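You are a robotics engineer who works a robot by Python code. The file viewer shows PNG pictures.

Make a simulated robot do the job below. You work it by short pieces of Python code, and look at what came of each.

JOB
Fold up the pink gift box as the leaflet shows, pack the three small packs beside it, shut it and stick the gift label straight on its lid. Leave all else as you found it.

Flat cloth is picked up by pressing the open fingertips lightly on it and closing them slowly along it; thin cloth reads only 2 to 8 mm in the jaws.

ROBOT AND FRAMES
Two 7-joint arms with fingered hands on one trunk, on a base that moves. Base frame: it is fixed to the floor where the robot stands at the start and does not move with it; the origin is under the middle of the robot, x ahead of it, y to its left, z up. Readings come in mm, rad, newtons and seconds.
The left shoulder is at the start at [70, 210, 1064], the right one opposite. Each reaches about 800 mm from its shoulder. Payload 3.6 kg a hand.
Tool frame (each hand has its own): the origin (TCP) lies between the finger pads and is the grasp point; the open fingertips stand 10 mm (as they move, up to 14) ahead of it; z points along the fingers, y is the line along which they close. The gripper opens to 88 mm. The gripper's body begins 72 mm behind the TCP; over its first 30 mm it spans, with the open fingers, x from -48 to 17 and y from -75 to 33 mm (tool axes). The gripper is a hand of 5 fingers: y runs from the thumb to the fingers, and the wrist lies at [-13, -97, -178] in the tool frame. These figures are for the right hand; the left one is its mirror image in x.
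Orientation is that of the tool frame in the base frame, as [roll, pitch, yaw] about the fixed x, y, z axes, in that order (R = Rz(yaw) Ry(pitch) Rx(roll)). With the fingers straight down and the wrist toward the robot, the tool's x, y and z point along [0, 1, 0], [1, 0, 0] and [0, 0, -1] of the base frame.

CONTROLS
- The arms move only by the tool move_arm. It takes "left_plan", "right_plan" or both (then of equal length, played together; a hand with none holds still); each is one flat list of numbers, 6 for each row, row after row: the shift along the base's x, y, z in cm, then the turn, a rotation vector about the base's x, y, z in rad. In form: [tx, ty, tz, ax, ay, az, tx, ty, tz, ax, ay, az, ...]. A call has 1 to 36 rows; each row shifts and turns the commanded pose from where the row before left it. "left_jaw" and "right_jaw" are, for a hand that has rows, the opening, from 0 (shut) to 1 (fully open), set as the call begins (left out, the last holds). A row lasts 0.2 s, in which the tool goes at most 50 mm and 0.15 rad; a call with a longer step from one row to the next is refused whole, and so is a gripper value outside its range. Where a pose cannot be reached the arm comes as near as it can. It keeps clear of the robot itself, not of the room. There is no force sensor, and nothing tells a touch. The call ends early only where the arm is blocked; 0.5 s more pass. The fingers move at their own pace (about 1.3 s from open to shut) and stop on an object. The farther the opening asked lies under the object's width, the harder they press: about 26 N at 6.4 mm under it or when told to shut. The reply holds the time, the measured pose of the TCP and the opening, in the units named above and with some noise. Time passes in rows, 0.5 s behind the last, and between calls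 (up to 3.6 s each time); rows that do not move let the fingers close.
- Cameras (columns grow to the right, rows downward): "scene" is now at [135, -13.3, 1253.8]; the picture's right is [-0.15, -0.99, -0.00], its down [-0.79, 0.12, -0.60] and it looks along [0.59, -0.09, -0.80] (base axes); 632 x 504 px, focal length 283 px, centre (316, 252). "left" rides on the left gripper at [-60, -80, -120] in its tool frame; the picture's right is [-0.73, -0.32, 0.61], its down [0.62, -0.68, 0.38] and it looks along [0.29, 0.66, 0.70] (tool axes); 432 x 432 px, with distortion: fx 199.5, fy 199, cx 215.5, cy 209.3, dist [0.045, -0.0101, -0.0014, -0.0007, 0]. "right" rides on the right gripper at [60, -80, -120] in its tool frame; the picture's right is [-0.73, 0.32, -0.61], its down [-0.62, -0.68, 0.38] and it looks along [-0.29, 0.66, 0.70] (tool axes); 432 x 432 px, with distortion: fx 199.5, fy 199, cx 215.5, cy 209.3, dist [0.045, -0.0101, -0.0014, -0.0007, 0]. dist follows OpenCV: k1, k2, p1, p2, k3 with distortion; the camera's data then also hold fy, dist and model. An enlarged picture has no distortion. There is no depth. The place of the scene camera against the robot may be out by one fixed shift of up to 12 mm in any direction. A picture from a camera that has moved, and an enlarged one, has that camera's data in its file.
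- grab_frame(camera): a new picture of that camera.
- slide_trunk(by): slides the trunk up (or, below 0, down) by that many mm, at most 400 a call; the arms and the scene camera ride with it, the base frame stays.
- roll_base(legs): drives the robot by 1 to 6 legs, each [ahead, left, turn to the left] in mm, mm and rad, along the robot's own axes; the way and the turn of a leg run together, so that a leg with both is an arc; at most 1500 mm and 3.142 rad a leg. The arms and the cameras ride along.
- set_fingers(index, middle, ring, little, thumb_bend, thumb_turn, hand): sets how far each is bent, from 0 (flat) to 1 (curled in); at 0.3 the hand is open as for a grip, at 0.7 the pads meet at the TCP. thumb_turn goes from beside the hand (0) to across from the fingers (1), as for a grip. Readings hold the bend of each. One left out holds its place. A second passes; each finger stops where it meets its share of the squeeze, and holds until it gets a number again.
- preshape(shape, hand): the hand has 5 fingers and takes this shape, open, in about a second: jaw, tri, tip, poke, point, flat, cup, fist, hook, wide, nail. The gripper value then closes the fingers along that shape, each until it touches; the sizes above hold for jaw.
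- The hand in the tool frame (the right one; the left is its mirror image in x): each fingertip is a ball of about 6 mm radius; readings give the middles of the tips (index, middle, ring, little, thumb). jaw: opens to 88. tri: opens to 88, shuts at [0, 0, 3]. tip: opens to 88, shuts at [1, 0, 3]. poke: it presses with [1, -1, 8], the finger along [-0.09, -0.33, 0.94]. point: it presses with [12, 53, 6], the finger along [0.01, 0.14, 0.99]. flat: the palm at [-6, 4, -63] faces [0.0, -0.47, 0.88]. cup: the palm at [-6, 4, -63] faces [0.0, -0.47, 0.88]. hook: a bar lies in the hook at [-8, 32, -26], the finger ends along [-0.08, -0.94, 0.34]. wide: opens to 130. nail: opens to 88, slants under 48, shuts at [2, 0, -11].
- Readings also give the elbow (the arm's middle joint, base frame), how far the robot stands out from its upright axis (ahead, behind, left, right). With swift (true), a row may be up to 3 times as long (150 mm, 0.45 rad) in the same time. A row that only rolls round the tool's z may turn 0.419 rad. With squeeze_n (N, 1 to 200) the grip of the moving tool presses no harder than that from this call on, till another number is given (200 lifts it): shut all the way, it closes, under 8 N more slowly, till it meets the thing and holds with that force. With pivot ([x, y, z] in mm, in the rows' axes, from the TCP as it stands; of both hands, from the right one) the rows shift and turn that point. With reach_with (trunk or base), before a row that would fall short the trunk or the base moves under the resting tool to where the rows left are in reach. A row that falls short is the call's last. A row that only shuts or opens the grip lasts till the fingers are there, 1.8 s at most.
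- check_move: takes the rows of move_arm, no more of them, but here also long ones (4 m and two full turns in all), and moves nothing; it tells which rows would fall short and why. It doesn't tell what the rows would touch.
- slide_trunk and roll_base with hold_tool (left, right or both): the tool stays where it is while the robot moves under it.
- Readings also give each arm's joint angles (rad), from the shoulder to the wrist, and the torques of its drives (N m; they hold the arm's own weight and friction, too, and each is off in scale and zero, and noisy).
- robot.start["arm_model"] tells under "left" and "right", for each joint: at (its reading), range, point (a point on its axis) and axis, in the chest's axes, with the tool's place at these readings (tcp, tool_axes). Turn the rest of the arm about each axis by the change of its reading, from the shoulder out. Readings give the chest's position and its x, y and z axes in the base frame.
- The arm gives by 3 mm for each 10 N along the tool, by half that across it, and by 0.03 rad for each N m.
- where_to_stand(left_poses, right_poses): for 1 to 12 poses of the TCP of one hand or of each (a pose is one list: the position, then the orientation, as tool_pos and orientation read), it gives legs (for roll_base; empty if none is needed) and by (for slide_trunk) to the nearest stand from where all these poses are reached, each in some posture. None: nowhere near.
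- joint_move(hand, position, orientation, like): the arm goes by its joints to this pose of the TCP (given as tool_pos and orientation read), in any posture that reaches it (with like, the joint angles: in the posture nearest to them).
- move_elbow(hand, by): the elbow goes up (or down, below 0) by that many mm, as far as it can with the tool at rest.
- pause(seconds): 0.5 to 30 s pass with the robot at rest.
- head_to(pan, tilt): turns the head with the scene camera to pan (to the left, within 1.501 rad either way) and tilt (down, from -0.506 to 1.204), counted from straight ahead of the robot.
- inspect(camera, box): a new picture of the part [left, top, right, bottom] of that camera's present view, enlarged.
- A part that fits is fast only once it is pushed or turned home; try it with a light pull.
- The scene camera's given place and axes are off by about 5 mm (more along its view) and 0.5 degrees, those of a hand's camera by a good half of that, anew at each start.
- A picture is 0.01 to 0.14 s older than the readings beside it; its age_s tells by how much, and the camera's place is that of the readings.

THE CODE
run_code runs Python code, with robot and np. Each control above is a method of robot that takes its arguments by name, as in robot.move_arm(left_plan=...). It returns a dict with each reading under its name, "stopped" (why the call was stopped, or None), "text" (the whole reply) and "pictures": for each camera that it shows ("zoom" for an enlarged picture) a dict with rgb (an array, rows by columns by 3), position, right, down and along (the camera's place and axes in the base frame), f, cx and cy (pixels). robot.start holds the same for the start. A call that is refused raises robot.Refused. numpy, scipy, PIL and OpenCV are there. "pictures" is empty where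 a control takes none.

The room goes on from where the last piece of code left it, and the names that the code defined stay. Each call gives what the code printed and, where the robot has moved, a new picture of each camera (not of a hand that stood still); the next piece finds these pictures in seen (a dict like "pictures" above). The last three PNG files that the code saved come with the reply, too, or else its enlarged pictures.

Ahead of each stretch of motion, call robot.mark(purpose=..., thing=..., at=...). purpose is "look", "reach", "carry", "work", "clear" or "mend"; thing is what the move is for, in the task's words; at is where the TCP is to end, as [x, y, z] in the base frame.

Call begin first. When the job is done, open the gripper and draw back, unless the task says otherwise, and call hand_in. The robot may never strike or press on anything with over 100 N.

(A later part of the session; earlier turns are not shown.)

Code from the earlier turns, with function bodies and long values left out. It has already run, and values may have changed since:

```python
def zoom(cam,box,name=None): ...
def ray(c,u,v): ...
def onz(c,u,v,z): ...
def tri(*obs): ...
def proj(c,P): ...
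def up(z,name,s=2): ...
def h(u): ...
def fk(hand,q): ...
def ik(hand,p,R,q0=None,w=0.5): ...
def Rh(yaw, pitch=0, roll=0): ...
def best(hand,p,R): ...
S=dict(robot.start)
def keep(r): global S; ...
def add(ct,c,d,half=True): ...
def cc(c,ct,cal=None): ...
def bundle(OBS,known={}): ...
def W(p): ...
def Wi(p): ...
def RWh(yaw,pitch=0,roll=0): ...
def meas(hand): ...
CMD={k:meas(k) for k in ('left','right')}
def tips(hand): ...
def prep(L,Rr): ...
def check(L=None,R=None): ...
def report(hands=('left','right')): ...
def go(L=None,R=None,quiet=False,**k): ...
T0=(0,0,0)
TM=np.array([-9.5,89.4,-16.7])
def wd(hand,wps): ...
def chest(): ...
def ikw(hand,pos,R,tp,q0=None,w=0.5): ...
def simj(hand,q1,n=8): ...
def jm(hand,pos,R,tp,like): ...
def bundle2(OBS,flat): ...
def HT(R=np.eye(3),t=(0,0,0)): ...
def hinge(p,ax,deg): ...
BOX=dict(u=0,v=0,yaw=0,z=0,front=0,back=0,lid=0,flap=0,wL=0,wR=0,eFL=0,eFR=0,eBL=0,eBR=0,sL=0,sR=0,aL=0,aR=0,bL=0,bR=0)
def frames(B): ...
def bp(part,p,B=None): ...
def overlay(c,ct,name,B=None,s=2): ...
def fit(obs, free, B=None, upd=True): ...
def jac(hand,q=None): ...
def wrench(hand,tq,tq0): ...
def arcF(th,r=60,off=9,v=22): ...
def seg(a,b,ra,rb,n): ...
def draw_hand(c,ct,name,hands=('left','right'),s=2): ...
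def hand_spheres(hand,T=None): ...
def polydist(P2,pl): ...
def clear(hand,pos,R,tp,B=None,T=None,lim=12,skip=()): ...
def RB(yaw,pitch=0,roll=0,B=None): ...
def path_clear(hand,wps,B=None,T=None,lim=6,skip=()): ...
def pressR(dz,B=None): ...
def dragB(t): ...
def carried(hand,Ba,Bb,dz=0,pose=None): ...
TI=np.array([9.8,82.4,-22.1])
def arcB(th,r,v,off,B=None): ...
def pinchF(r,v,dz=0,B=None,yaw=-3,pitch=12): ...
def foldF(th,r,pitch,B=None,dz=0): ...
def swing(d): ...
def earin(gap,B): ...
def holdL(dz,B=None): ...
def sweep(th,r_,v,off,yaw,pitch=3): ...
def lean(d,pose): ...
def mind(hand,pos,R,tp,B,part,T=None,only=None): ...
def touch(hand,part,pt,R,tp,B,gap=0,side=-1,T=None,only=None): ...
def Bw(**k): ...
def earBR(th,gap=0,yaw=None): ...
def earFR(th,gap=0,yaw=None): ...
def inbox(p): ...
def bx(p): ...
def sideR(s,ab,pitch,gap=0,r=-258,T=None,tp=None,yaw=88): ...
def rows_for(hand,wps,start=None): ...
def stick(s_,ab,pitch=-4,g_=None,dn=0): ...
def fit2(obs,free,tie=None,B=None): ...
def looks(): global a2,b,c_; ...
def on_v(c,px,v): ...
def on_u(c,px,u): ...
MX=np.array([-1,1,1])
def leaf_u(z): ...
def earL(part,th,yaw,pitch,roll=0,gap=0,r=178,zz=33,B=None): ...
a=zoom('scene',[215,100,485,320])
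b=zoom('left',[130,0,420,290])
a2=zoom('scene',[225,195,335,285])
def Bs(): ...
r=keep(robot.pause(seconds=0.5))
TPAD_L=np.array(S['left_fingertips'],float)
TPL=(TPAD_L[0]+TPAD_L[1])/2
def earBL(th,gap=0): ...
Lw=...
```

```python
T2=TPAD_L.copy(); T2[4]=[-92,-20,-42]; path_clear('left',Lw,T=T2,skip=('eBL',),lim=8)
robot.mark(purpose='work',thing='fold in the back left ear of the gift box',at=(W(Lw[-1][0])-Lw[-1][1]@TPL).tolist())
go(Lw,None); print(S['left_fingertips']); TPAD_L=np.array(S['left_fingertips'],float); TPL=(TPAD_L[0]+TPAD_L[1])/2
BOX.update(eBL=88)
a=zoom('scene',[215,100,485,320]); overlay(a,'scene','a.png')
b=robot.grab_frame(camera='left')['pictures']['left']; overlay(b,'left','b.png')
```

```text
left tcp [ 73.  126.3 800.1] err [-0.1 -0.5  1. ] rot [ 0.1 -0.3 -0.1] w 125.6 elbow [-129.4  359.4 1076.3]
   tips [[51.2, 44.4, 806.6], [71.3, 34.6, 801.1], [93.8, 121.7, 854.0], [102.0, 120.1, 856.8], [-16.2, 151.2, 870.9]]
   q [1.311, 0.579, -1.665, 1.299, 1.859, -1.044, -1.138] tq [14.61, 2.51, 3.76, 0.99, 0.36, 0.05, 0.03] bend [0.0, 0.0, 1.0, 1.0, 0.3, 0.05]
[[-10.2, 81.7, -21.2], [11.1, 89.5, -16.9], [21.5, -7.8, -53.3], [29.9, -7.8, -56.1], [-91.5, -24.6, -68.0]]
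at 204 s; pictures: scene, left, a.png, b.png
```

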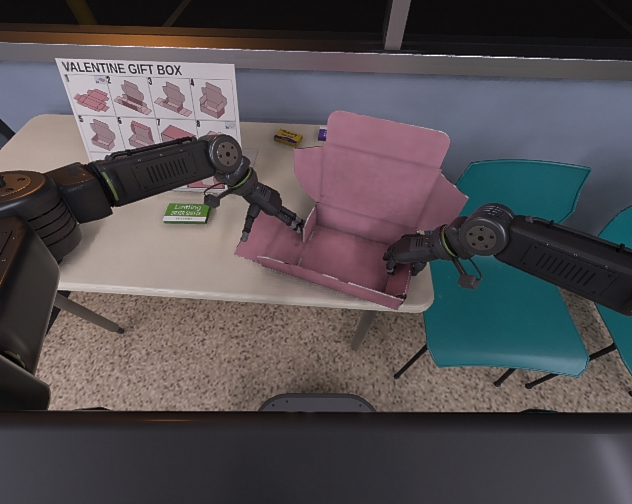

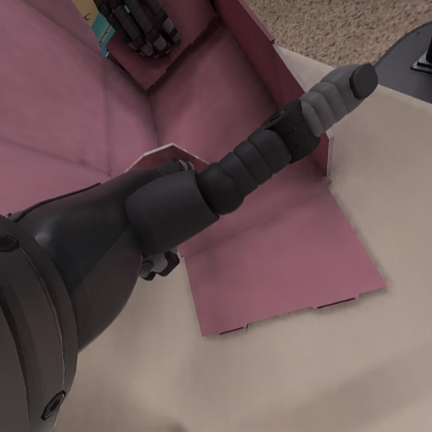

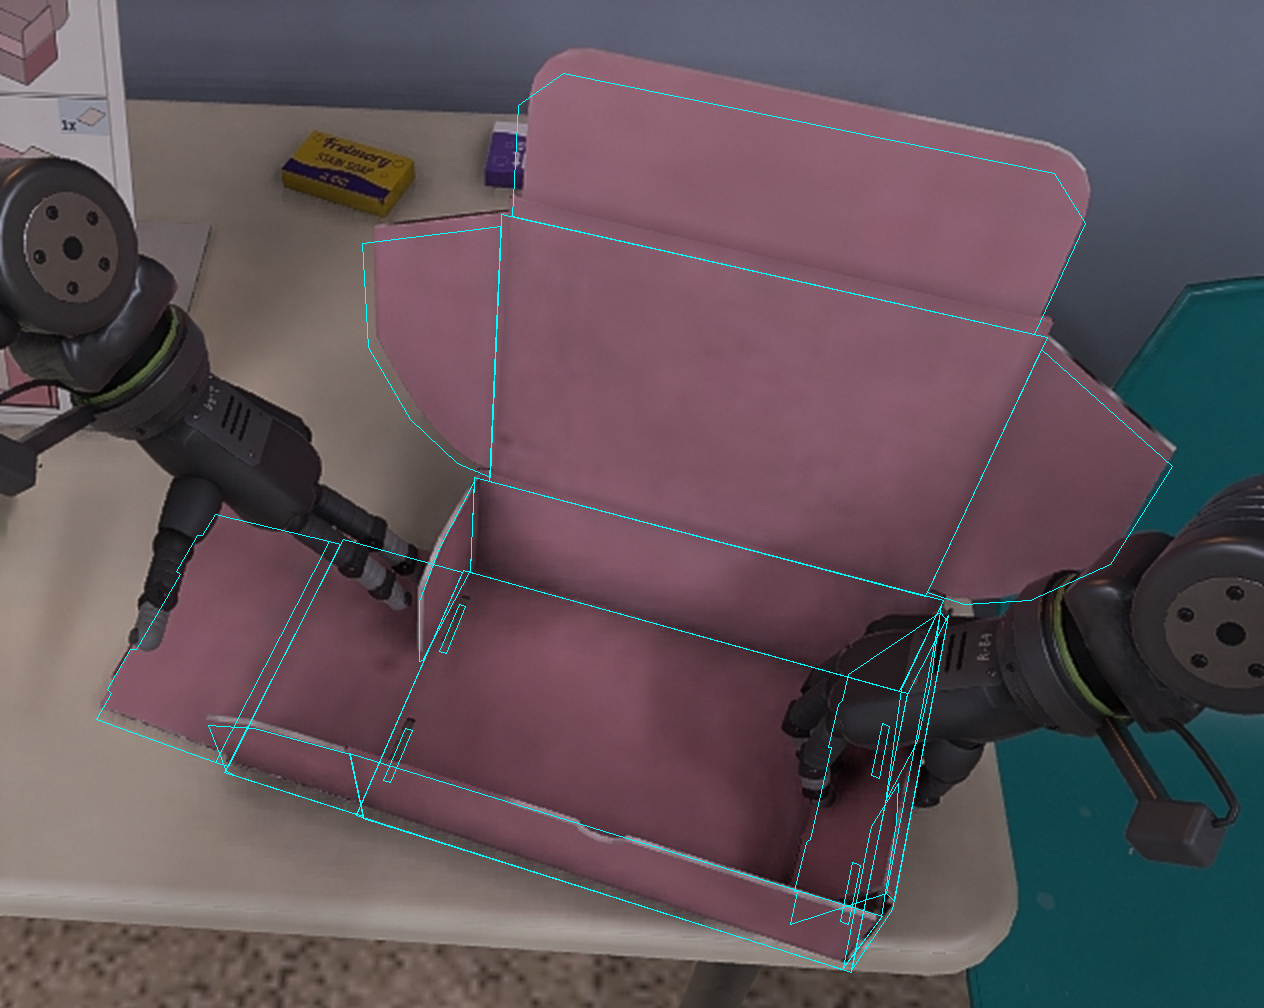

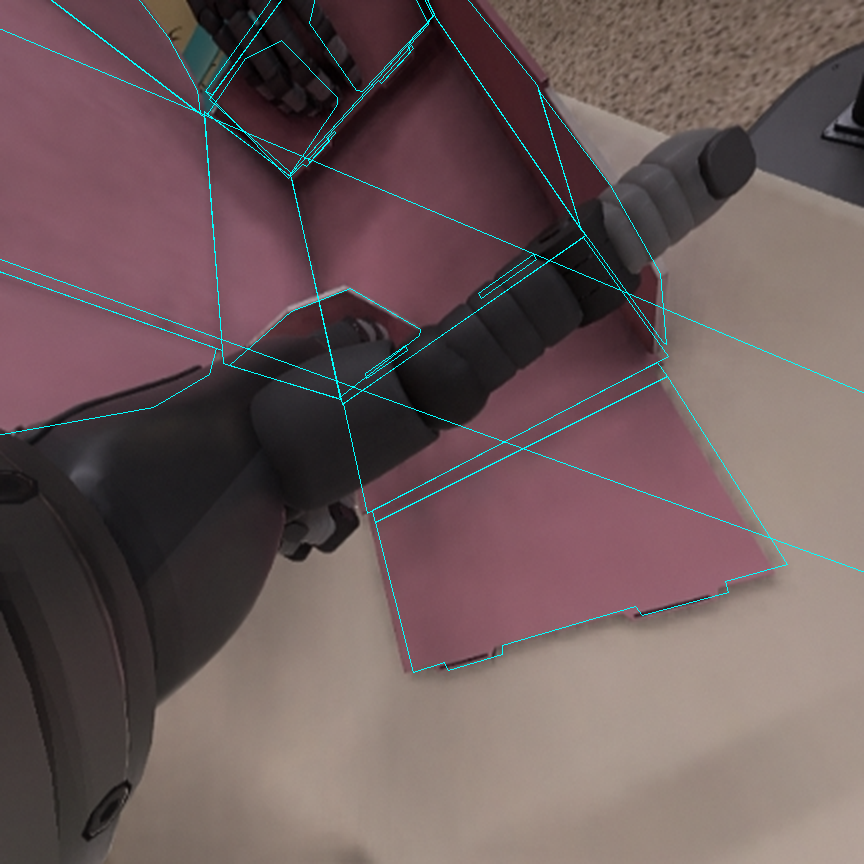

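```python
fit([(b,'left','bL',(-73,274),(774,573)),(b,'left','bL',(73,274),(405,673)),(b,'left','eBL',(134,194.5),(347,288)),(b,'left','eBL',(146.5,168.5),(288,310)),(b,'left','eBL',(86,194.5),(421,333)),(b,'left','front',(-152,120.5),(547,85)),
     (a,'scene','bL',(-73,274),(105,710)),(a,'scene','bL',(73,274),(222,510)),(a,'scene','eBL',(134,194.5),(421,605)),(a,'scene','eBL',(86,194.5),(422,657)),(a,'scene','eFL',(-134,194.5),(212,716)),(a,'scene','base',(58,117),(463,603)),(a,'scene','front',(-152,-120.5),(878,913)),(a,'scene','front',(-152,120.5),(350,748)),(a,'scene','back',(153,-120.5),(942,596)),(a,'scene','lid',(309,112),(513,207)),(a,'scene','lid',(309,-112),(1050,322))],['u','v','yaw','back','front','eBL','lid'])
def pressB(back,d=0,pitch=12,yaw=-80):
    # pads on the back-left ear's top edge, 40 mm from the wall
    B=Bw(back=back); R=RB(yaw,pitch); tp=TPL-np.array([0,65,40])/76.3*9
    p0=bp('eBL',(147.2,160.5,-1.5),B); z=25
    while mind('left',p0+[0,0,z],R,tp,B,'eBL',TPAD_L)>0: z-=0.25
    return (p0+[0,0,z+d],R,tp)
for bk in (BOX['back'],91):
    w=pressB(bk); print(inbox(w[0]).round(1),clear('left',*w,Bw(back=bk),T=TPAD_L,lim=15),ikw('left',*w)[1:])
```

```text
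{'u': -9.9, 'v': -82.6, 'yaw': -19.2, 'back': 85.3, 'front': 85.5, 'eBL': 88.8, 'lid': -2.4} res mm [-0.9 -1.3  0.3 -0.1  1.2  1.3  1.2  1.5 -2.2 -0.6 -4.3  0.9 -3.3  1.  -2.1 -1.   0.8 -2.4  0.7  1.1 -1.7  3.3  0.9 -1.2  0.8  2.2 -0.7  1.7  1.
  2.1 -1.7 -2.4  0.1  1.2]
[ 46.6 122.8  76. ] {'eBL:f1': -0.0, 'eBL:f0': 0.8} (np.float64(0.001739030316472943), np.float64(0.27014158815546585), array([-138.5,  332.7, 1030.9]))
[ 39.9 122.8  73.5] {'eBL:f1': -0.0, 'eBL:f0': 2.4} (np.float64(0.0016173851497072122), np.float64(0.28362749440900603), array([-142.6,  339.3, 1029. ]))
at 204 s; pictures: none, as the robot has not moved
```

```python
w0=pressB(84,3); tp=w0[2]
Lw=[(bx((42,150,78)),RB(-80,2),tp,2),(bx((46,130,90)),RB(-80,10),tp,1),(*w0,2)]
path_clear('left',Lw,T=TPAD_L,lim=8)
robot.mark(purpose='work',thing='press the back wall of the gift box upright by its left ear',at=(W(w0[0])-w0[1]@tp).tolist())
go(Lw,None); tqL0=list(S['left_joint torques'])
w1=pressB(91,-8)
go([(*w1,4)],None); print(wrench('left',S['left_joint torques'],tqL0),S['left_fingertips'])
report(('right',))
a=zoom('scene',[215,100,485,320]); overlay(a,'scene','a.png')
b=robot.grab_frame(camera='left')['pictures']['left']; up(b,'b.png')
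a2=zoom('scene',[370,268,420,318]); up(a2,'c.png')
```

```text
left 4 {'eBL:f1': 5.9, 'eBL:f0': 7.5}
   left 5 {'eBL:f1': 2.9, 'eBL:f0': 3.5}
left tcp [ 87.1  88.  802.7] err [ 0.3 -0.1 -0.4] rot [-0.2 -0.3  0.2] w 125.6 elbow [-134.7  337.9 1040. ]
   tips [[65.0, 15.2, 840.6], [82.8, 3.6, 836.7], [111.0, 103.3, 853.3], [119.3, 102.6, 856.1], [2.3, 140.2, 863.4]]
   q [1.141, 0.506, -1.443, 1.04, 2.182, -1.107, -1.524] tq [13.96, 2.34, 3.47, 1.79, 0.55, 0.05, 0.02] bend [0.0, 0.0, 1.0, 1.0, 0.3, 0.05]
left tcp [ 79.6  89.7 792.4] err [ 0.6 -1.2  3.4] rot [-0.7 -0.4  0.2] w 124.0 elbow [-138.4  341.5 1031.9]
   tips [[57.1, 20.0, 826.8], [75.3, 2.2, 833.4], [103.4, 105.4, 842.9], [111.7, 104.7, 845.7], [-5.3, 142.3, 852.6]]
   q [1.11, 0.522, -1.436, 1.059, 2.178, -1.089, -1.541] tq [12.2, 3.28, 2.59, 0.52, 0.04, 0.02, 0.02] bend [0.03, 0.0, 1.0, 1.0, 0.3, 0.05]
[-1.  -1.7  3.6  0.2 -0.2  0.1] [[-11.0, 78.1, -17.9], [9.8, 93.9, -21.0], [21.5, -7.8, -53.3], [29.9, -7.8, -56.1], [-91.5, -24.6, -68.0]]
right tcp [ -52.2 -184.   797.1] err [0.4 1.  8.1] rot [ 0.2 -0.5  0.3] w 21.9 elbow [-274.9 -471.  1045.8]
   tips [[-52.8, -164.3, 792.8], [-35.0, -170.3, 792.3], [-20.1, -177.1, 797.7], [-9.7, -185.3, 804.2], [-56.3, -200.6, 794.1]]
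   q [0.764, 1.11, -1.199, 2.0, 1.391, -0.84, -0.52] tq [3.01, 5.34, 1.34, -1.8, -0.8, -0.56, -0.11] bend [0.57, 0.58, 0.61, 0.63, 0.68, 1.0]
at 208 s; pictures: scene, left, a.png, b.png, c.png
```

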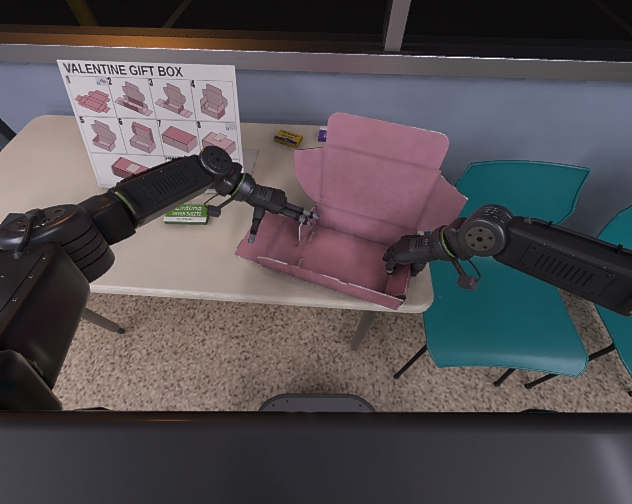

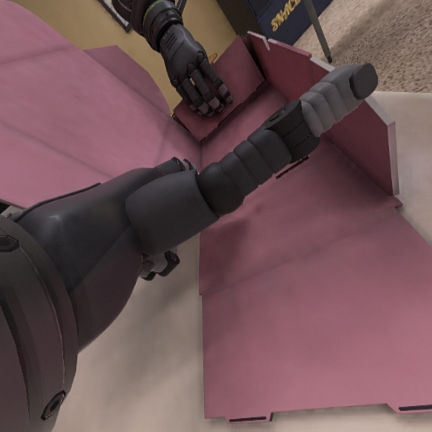

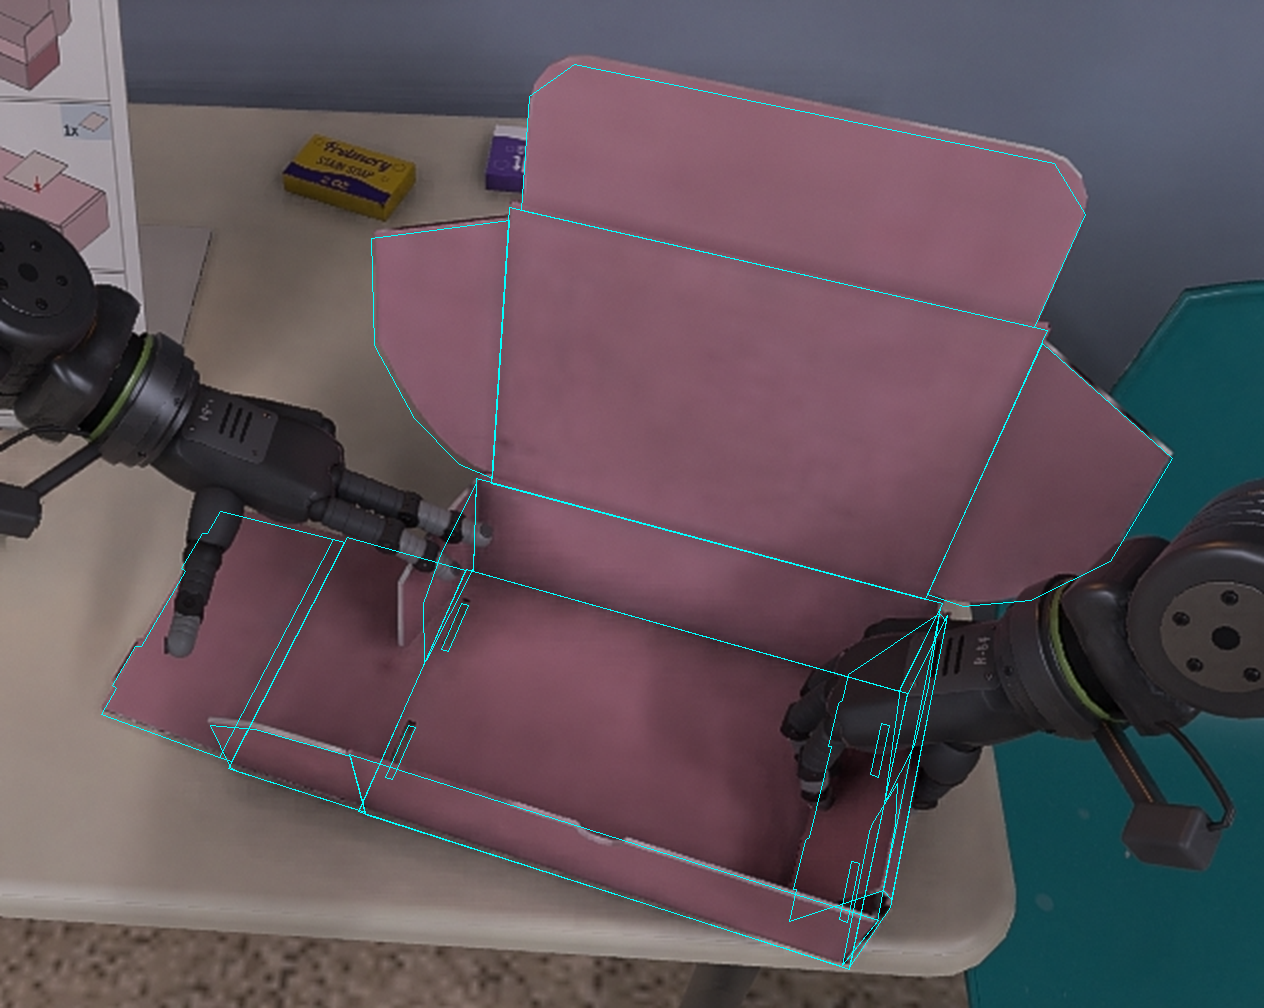

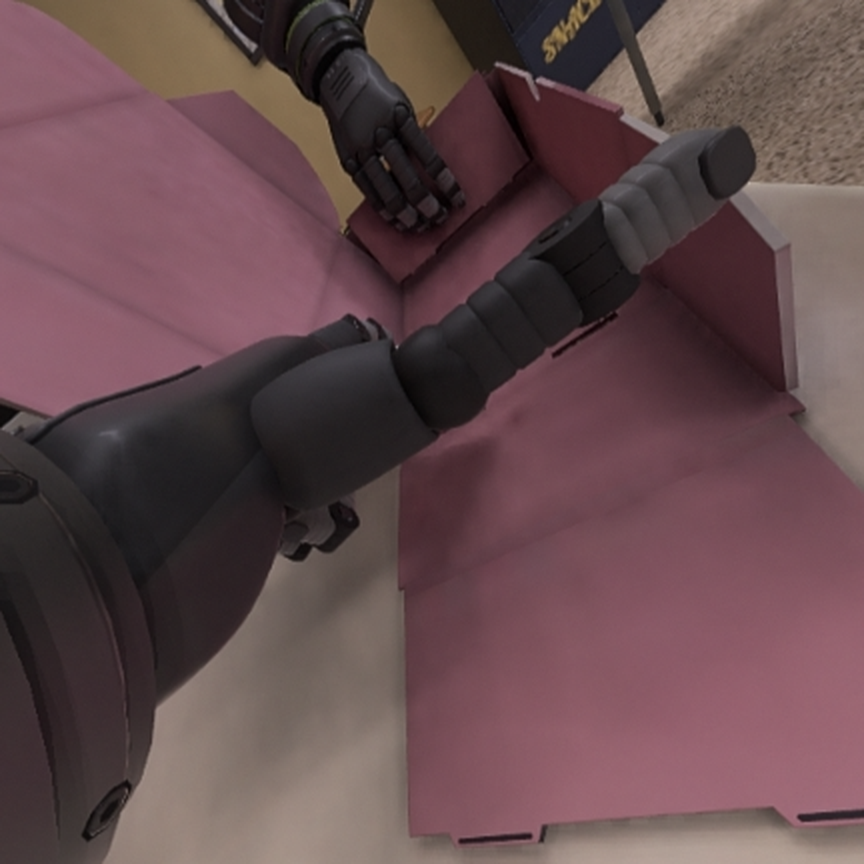

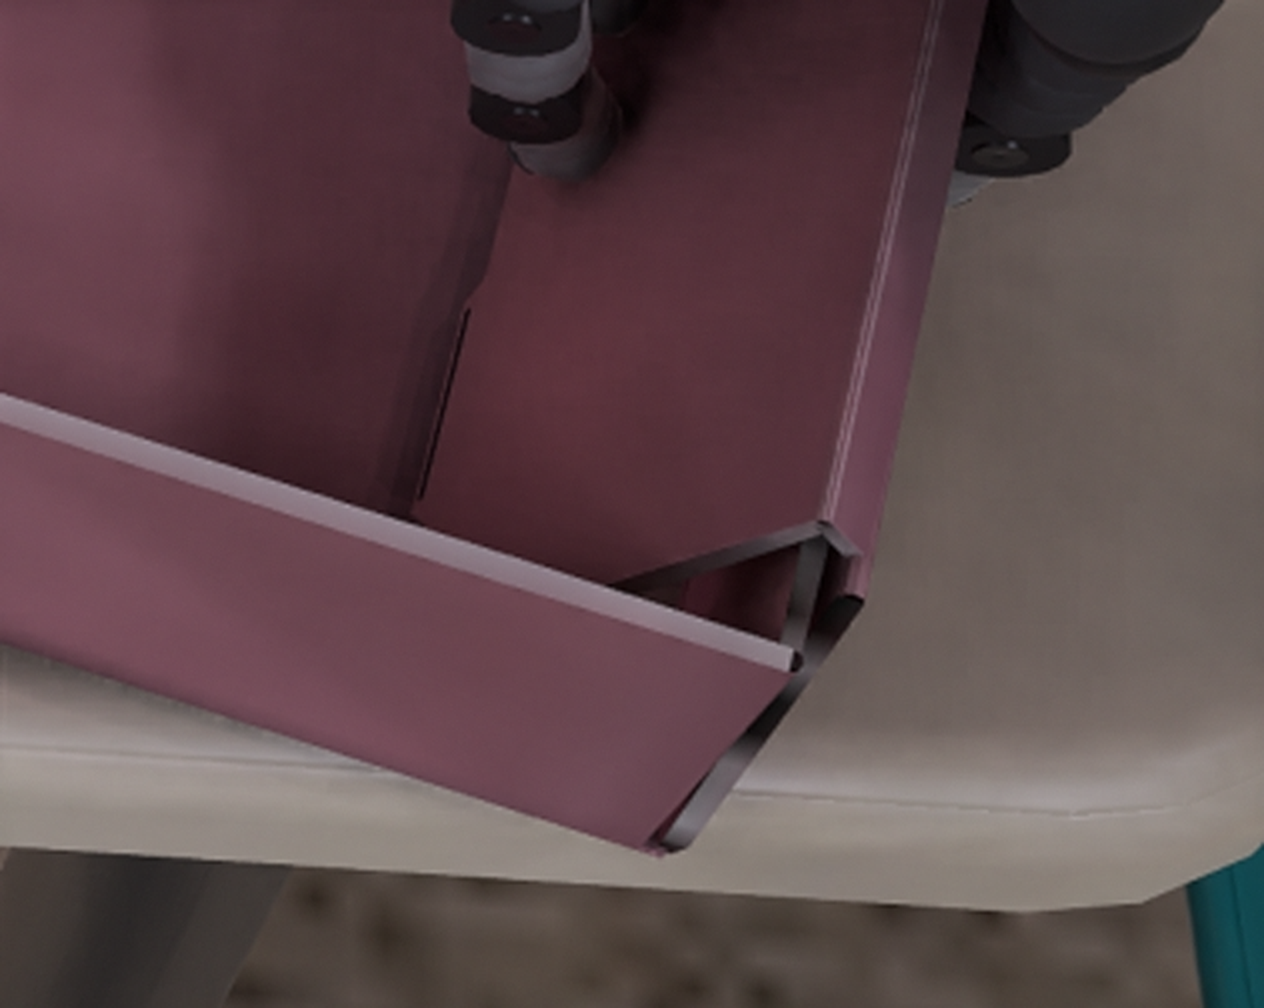

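```python
b=zoom('left',[160,85,230,155]); up(b,'b.png')
b2=zoom('left',[215,20,285,90]); up(b2,'c.png')
a2=zoom('scene',[280,195,335,250]); up(a2,'a.png')
```

```text
at 208 s; pictures: b.png, c.png, a.png
```

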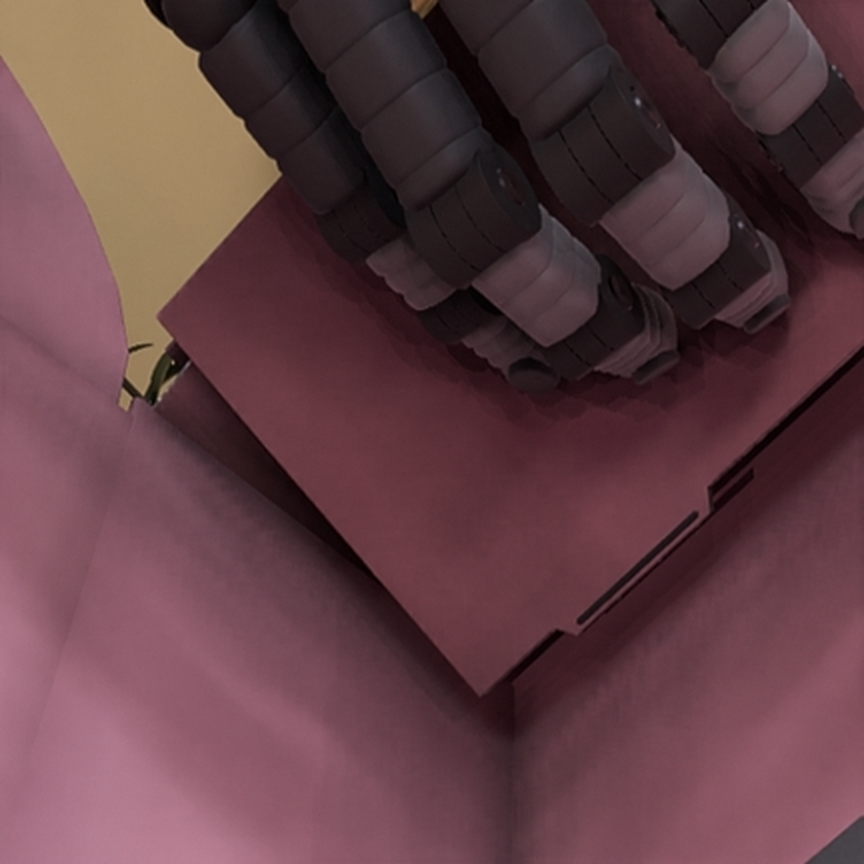

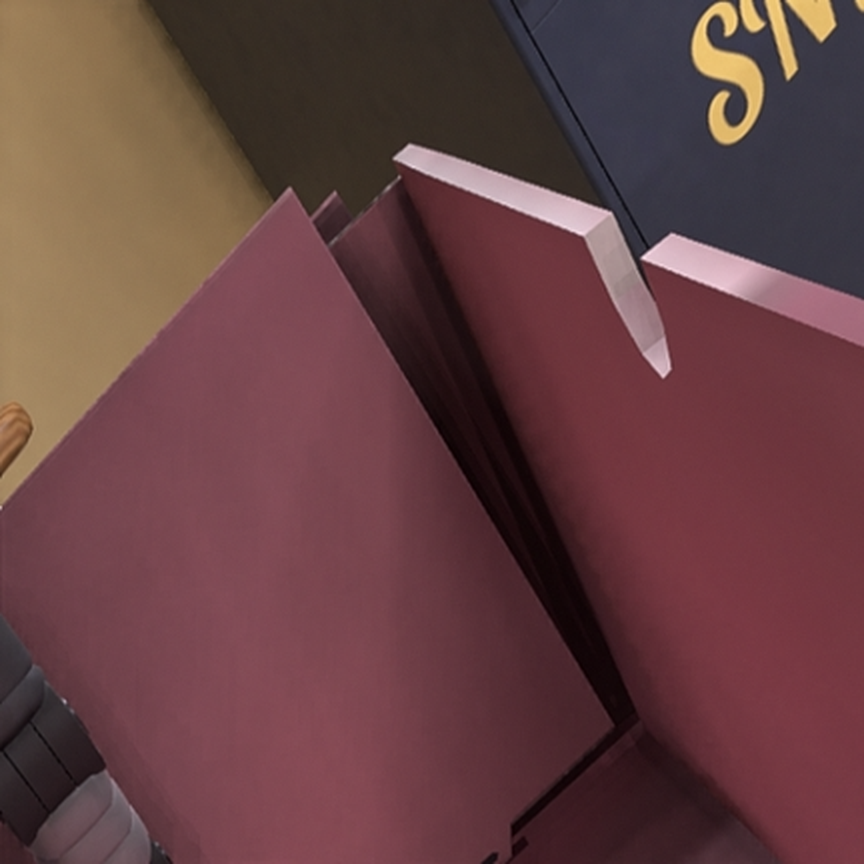

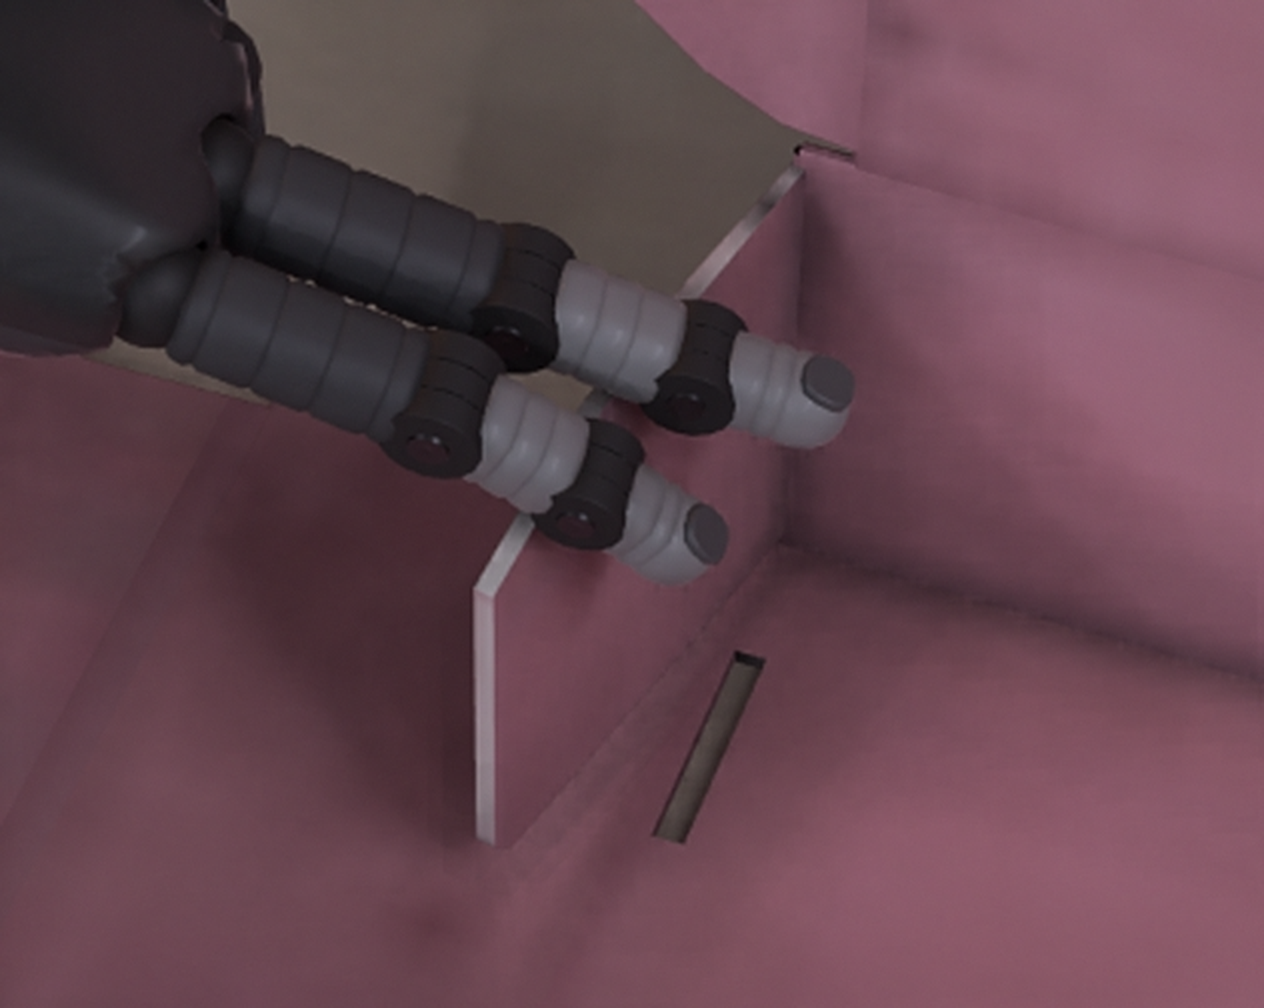

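```python
cb=cc(b,'left'); cb2=cc(b2,'left')
print('back wall top',on_v(cb,(137,399),-120.5),'ear top0',on_v(cb,(155,402),-119),'ear top1',on_v(cb,(190,362),-119),'apex',on_v(cb,(159,318),-120),'wall top',on_v(cb,(168,347),-124),'base corner',on_v(cb,(515,680),-120.5),'panel corner',on_v(cb,(480,697),-96))
print('front wall top',on_v(cb2,(394,159),-120.5),'ear top0',on_v(cb2,(400,178),-119),'ear top1',on_v(cb2,(330,246),-119),'apex',on_v(cb2,(290,187),-120),'wall top',on_v(cb2,(335,192),-124),'base corner',on_v(cb2,(637,728),-120.5),'panel corner',on_v(cb2,(614,726),-96))
```

```text
back wall top [  85.9 -120.5   71. ] ear top0 [  83.7 -119.    69.1] ear top1 [  75.4 -119.    69.3] apex [  74.3 -120.    76.3] wall top [  77.8 -124.    72.2] base corner [  75.3 -120.5   -0.4] panel corner [ 73.5 -96.    9.4]
front wall top [ -89.3 -120.5   70.4] ear top0 [ -88.7 -119.    68.7] ear top1 [ -78.5 -119.    69.3] apex [ -78.3 -120.    76.9] wall top [ -82.4 -124.    72.3] base corner [ -79.4 -120.5   -1. ] panel corner [-75.5 -96.    9.4]
at 208 s; pictures: none, as the robot has not moved
```

```python
pr,Rr=meas('right'); pcr,Rcr=CMD['right']
w1b=(w1[0]+bx((-1,-6,-3))-bx((0,0,0)),RB(-80,23),w1[2])
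Lw=[(*w1b,2)]; Rw=[(Wi(pr)+[0,0,1.5],Rcr,T0,2)]
print(ikw('left',*w1b)[1:],clear('left',*w1b,T=TPAD_L,lim=10)); print(robot.check_move(**prep(Lw,Rw)[0])['text'][:60])
robot.mark(purpose='work',thing='press the back wall of the gift box upright by its left ear',at=(W(w1b[0])-w1b[1]@w1b[2]).tolist())
go(Lw,Rw,quiet=True)
r=keep(robot.set_fingers(index=0.40,middle=0.40,ring=0.42,little=0.45,hand='right'))
report(); print(S['right_fingertips'],[inbox(t) for t in tips('right')])
a=zoom('scene',[215,100,485,320]); overlay(a,'scene','a.png')
b=robot.grab_frame(camera='left')['pictures']['left']; up(b,'b.png')
a2=zoom('scene',[370,268,420,318]); up(a2,'c.png')
```

```text
(np.float64(0.002635315462169745), np.float64(0.1997472328905443), array([-149.9,  316.1,  997.1])) {'eBL:f1': -6.4, 'eBL:f0': -5.1}
every row is in reach
left fingertips at the last pose, as n
left tcp [ 75.1  76.8 775. ] err [0.4 0.  1.8] rot [-0.4 -0.3 -0. ] w 125.6 elbow [-151.9  325.3 1002. ]
   tips [[53.8, 12.9, 827.0], [74.0, 1.0, 823.4], [100.6, 101.3, 821.0], [109.0, 101.1, 823.6], [-7.6, 140.4, 827.1]]
   q [0.998, 0.461, -1.318, 0.906, 2.306, -1.169, -1.737] tq [13.14, 2.51, 1.58, 0.86, 0.08, 0.11, 0.09] bend [0.0, 0.01, 1.0, 1.0, 0.3, 0.05]
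right tcp [ -52.2 -181.5  799.5] err [-0.1  2.6  0.9] rot [ 0.1 -0.1  0.1] w 34.4 elbow [-273.4 -471.2 1046.7]
   tips [[-48.6, -147.7, 793.5], [-28.9, -149.0, 793.3], [-13.2, -156.6, 798.0], [-3.9, -171.0, 806.5], [-51.4, -195.2, 797.8]]
   q [0.771, 1.112, -1.194, 2.009, 1.395, -0.855, -0.508] tq [7.98, 6.74, 5.55, 1.81, 0.1, 0.04, -0.11] bend [0.43, 0.4, 0.43, 0.51, 0.66, 1.0]
[[7.0, 33.5, 4.3], [-12.1, 38.4, 4.3], [-29.4, 35.8, -0.3], [-42.7, 24.6, -8.2], [-5.0, -12.7, 2.4]] [array([-15.1, -74.2,  30.5]), array([  3.9, -69. ,  30.3]), array([ 21.2, -71. ,  35. ]), array([ 34.7, -81.5,  43.5]), array([  -2.3, -120. ,   34.8])]
at 210 s; pictures: scene, right, left, a.png, b.png, c.png
```

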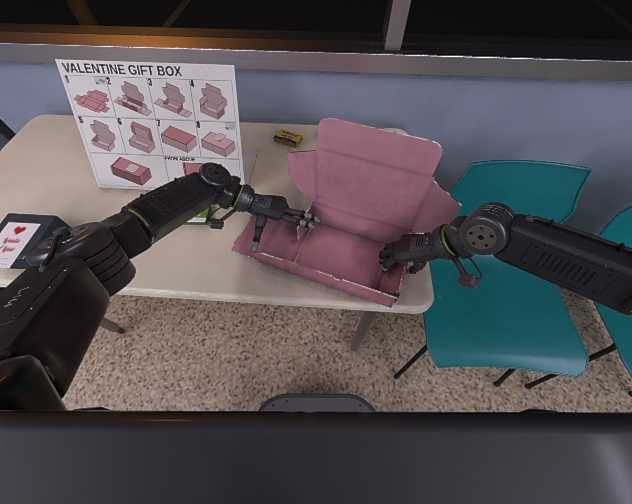

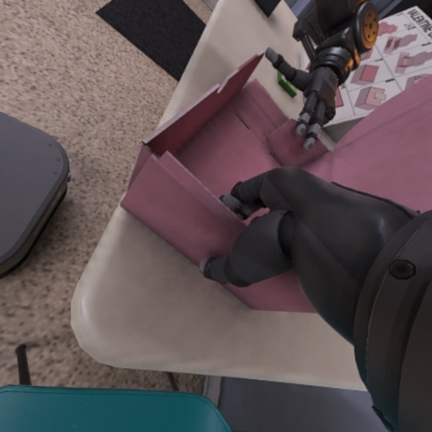

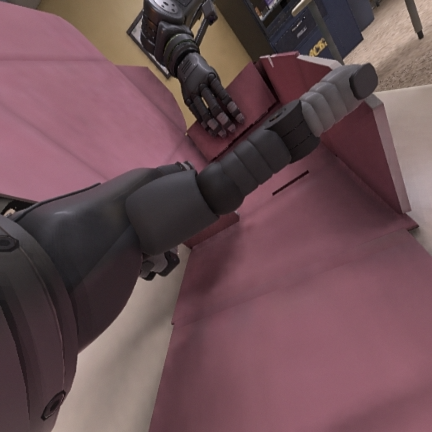

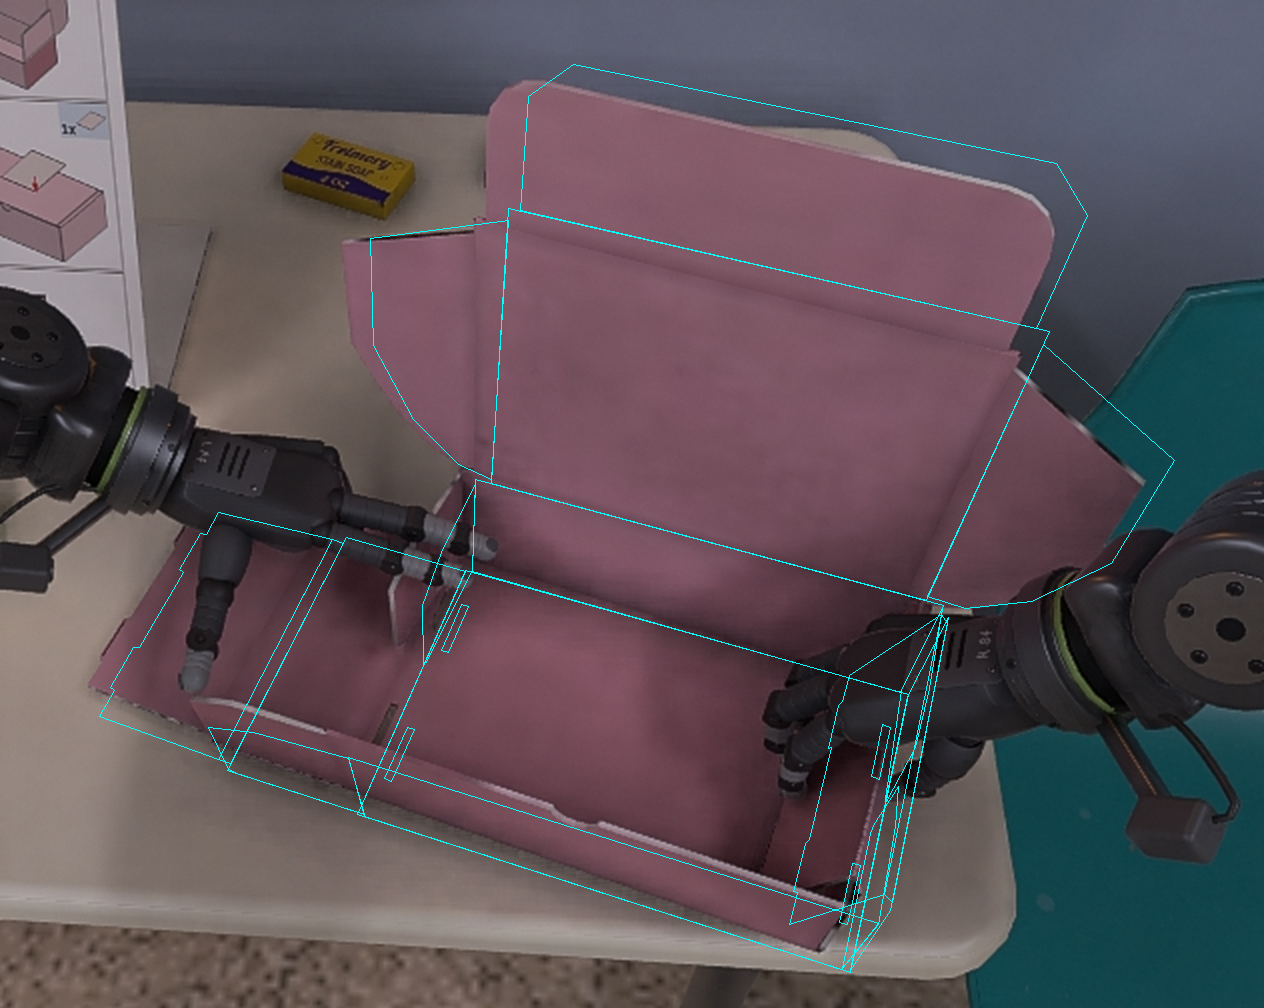

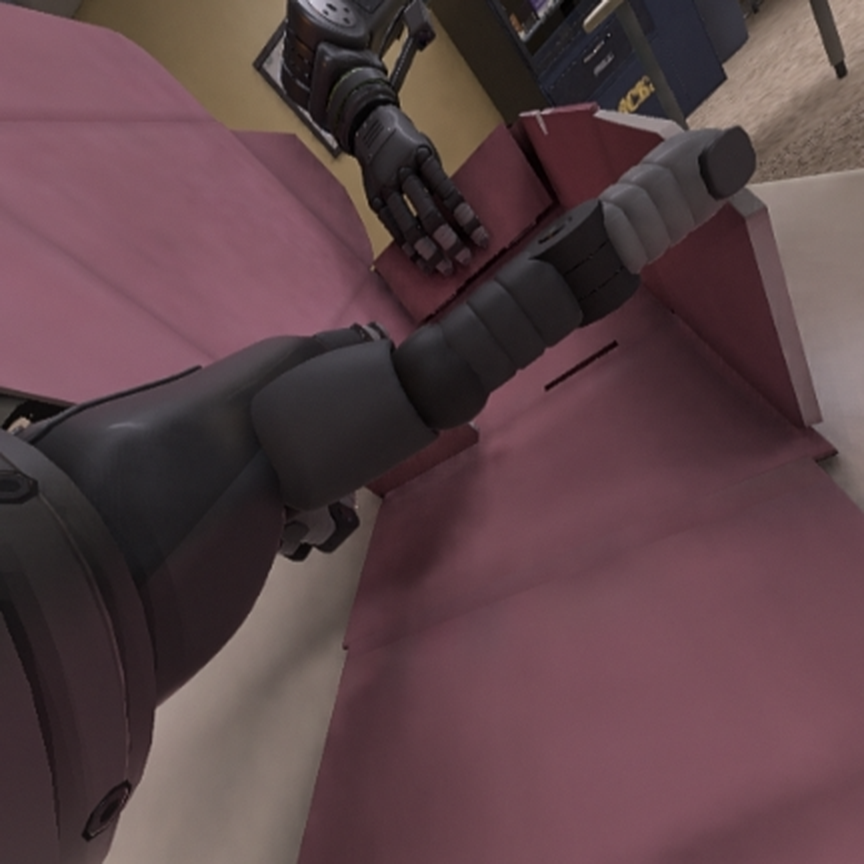

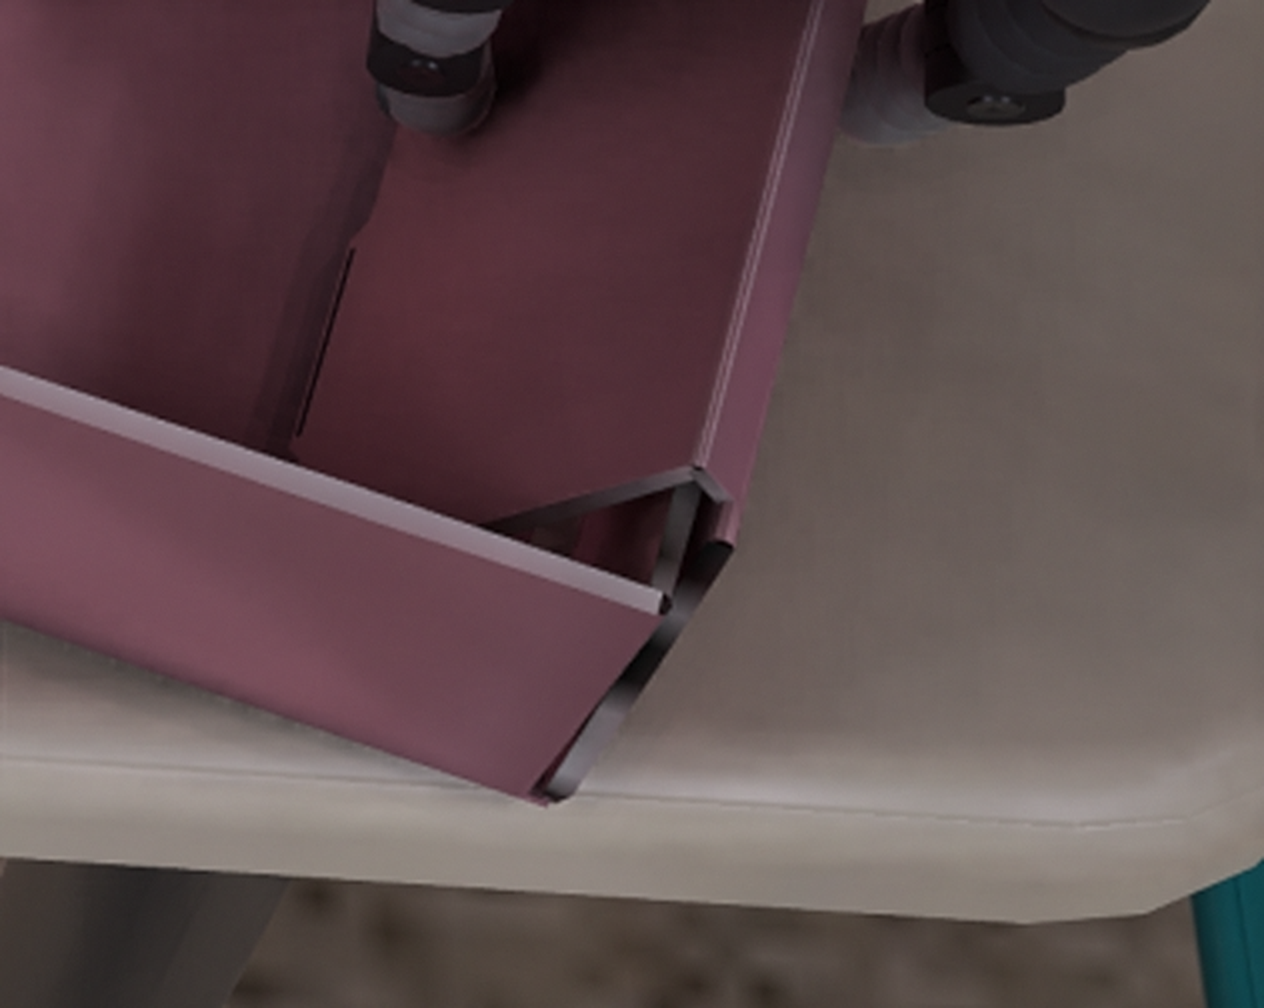

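```python
robot.mark(purpose='work',thing='roll over the right side wall and lock its tabs',at=S['right_tool_pos'])
r=keep(robot.set_fingers(index=0.75,middle=0.75,ring=0.75,little=0.75,thumb_bend=0.7,hand='right'))
report(('right',)); print(S['right_fingertips'],[inbox(t) for t in tips('right')])
a=zoom('scene',[215,100,485,320]); overlay(a,'scene','a.png')
b=zoom('left',[150,30,300,180]); up(b,'b.png')
a2=zoom('scene',[370,268,420,318]); up(a2,'c.png')
```

```text
right tcp [ -52.3 -184.2  799. ] err [-0.1 -0.2  0.4] rot [-0.2  0.1 -0. ] w 9.5 elbow [-271.7 -472.8 1048.6]
   tips [[-55.2, -172.8, 796.9], [-41.5, -180.9, 800.6], [-31.3, -189.6, 806.4], [-14.8, -186.8, 806.5], [-58.0, -196.4, 795.2]]
   q [0.771, 1.114, -1.194, 2.009, 1.396, -0.857, -0.508] tq [8.13, 6.07, 5.86, 2.03, 0.04, 0.31, -0.08] bend [0.69, 0.72, 0.74, 0.67, 0.7, 1.0]
[[6.3, 10.1, 1.5], [-9.2, 6.4, -2.0], [-21.6, 1.0, -7.5], [-36.4, 8.8, -8.0], [1.6, -13.1, 4.5]] [array([ -13.1, -100.1,   33.9]), array([   2.4, -103.3,   37.6]), array([  14.9, -108.1,   43.4]), array([  29.6, -100. ,   43.5]), array([  -8. , -123.3,   32.2])]
at 213 s; pictures: scene, right, a.png, b.png, c.png
```

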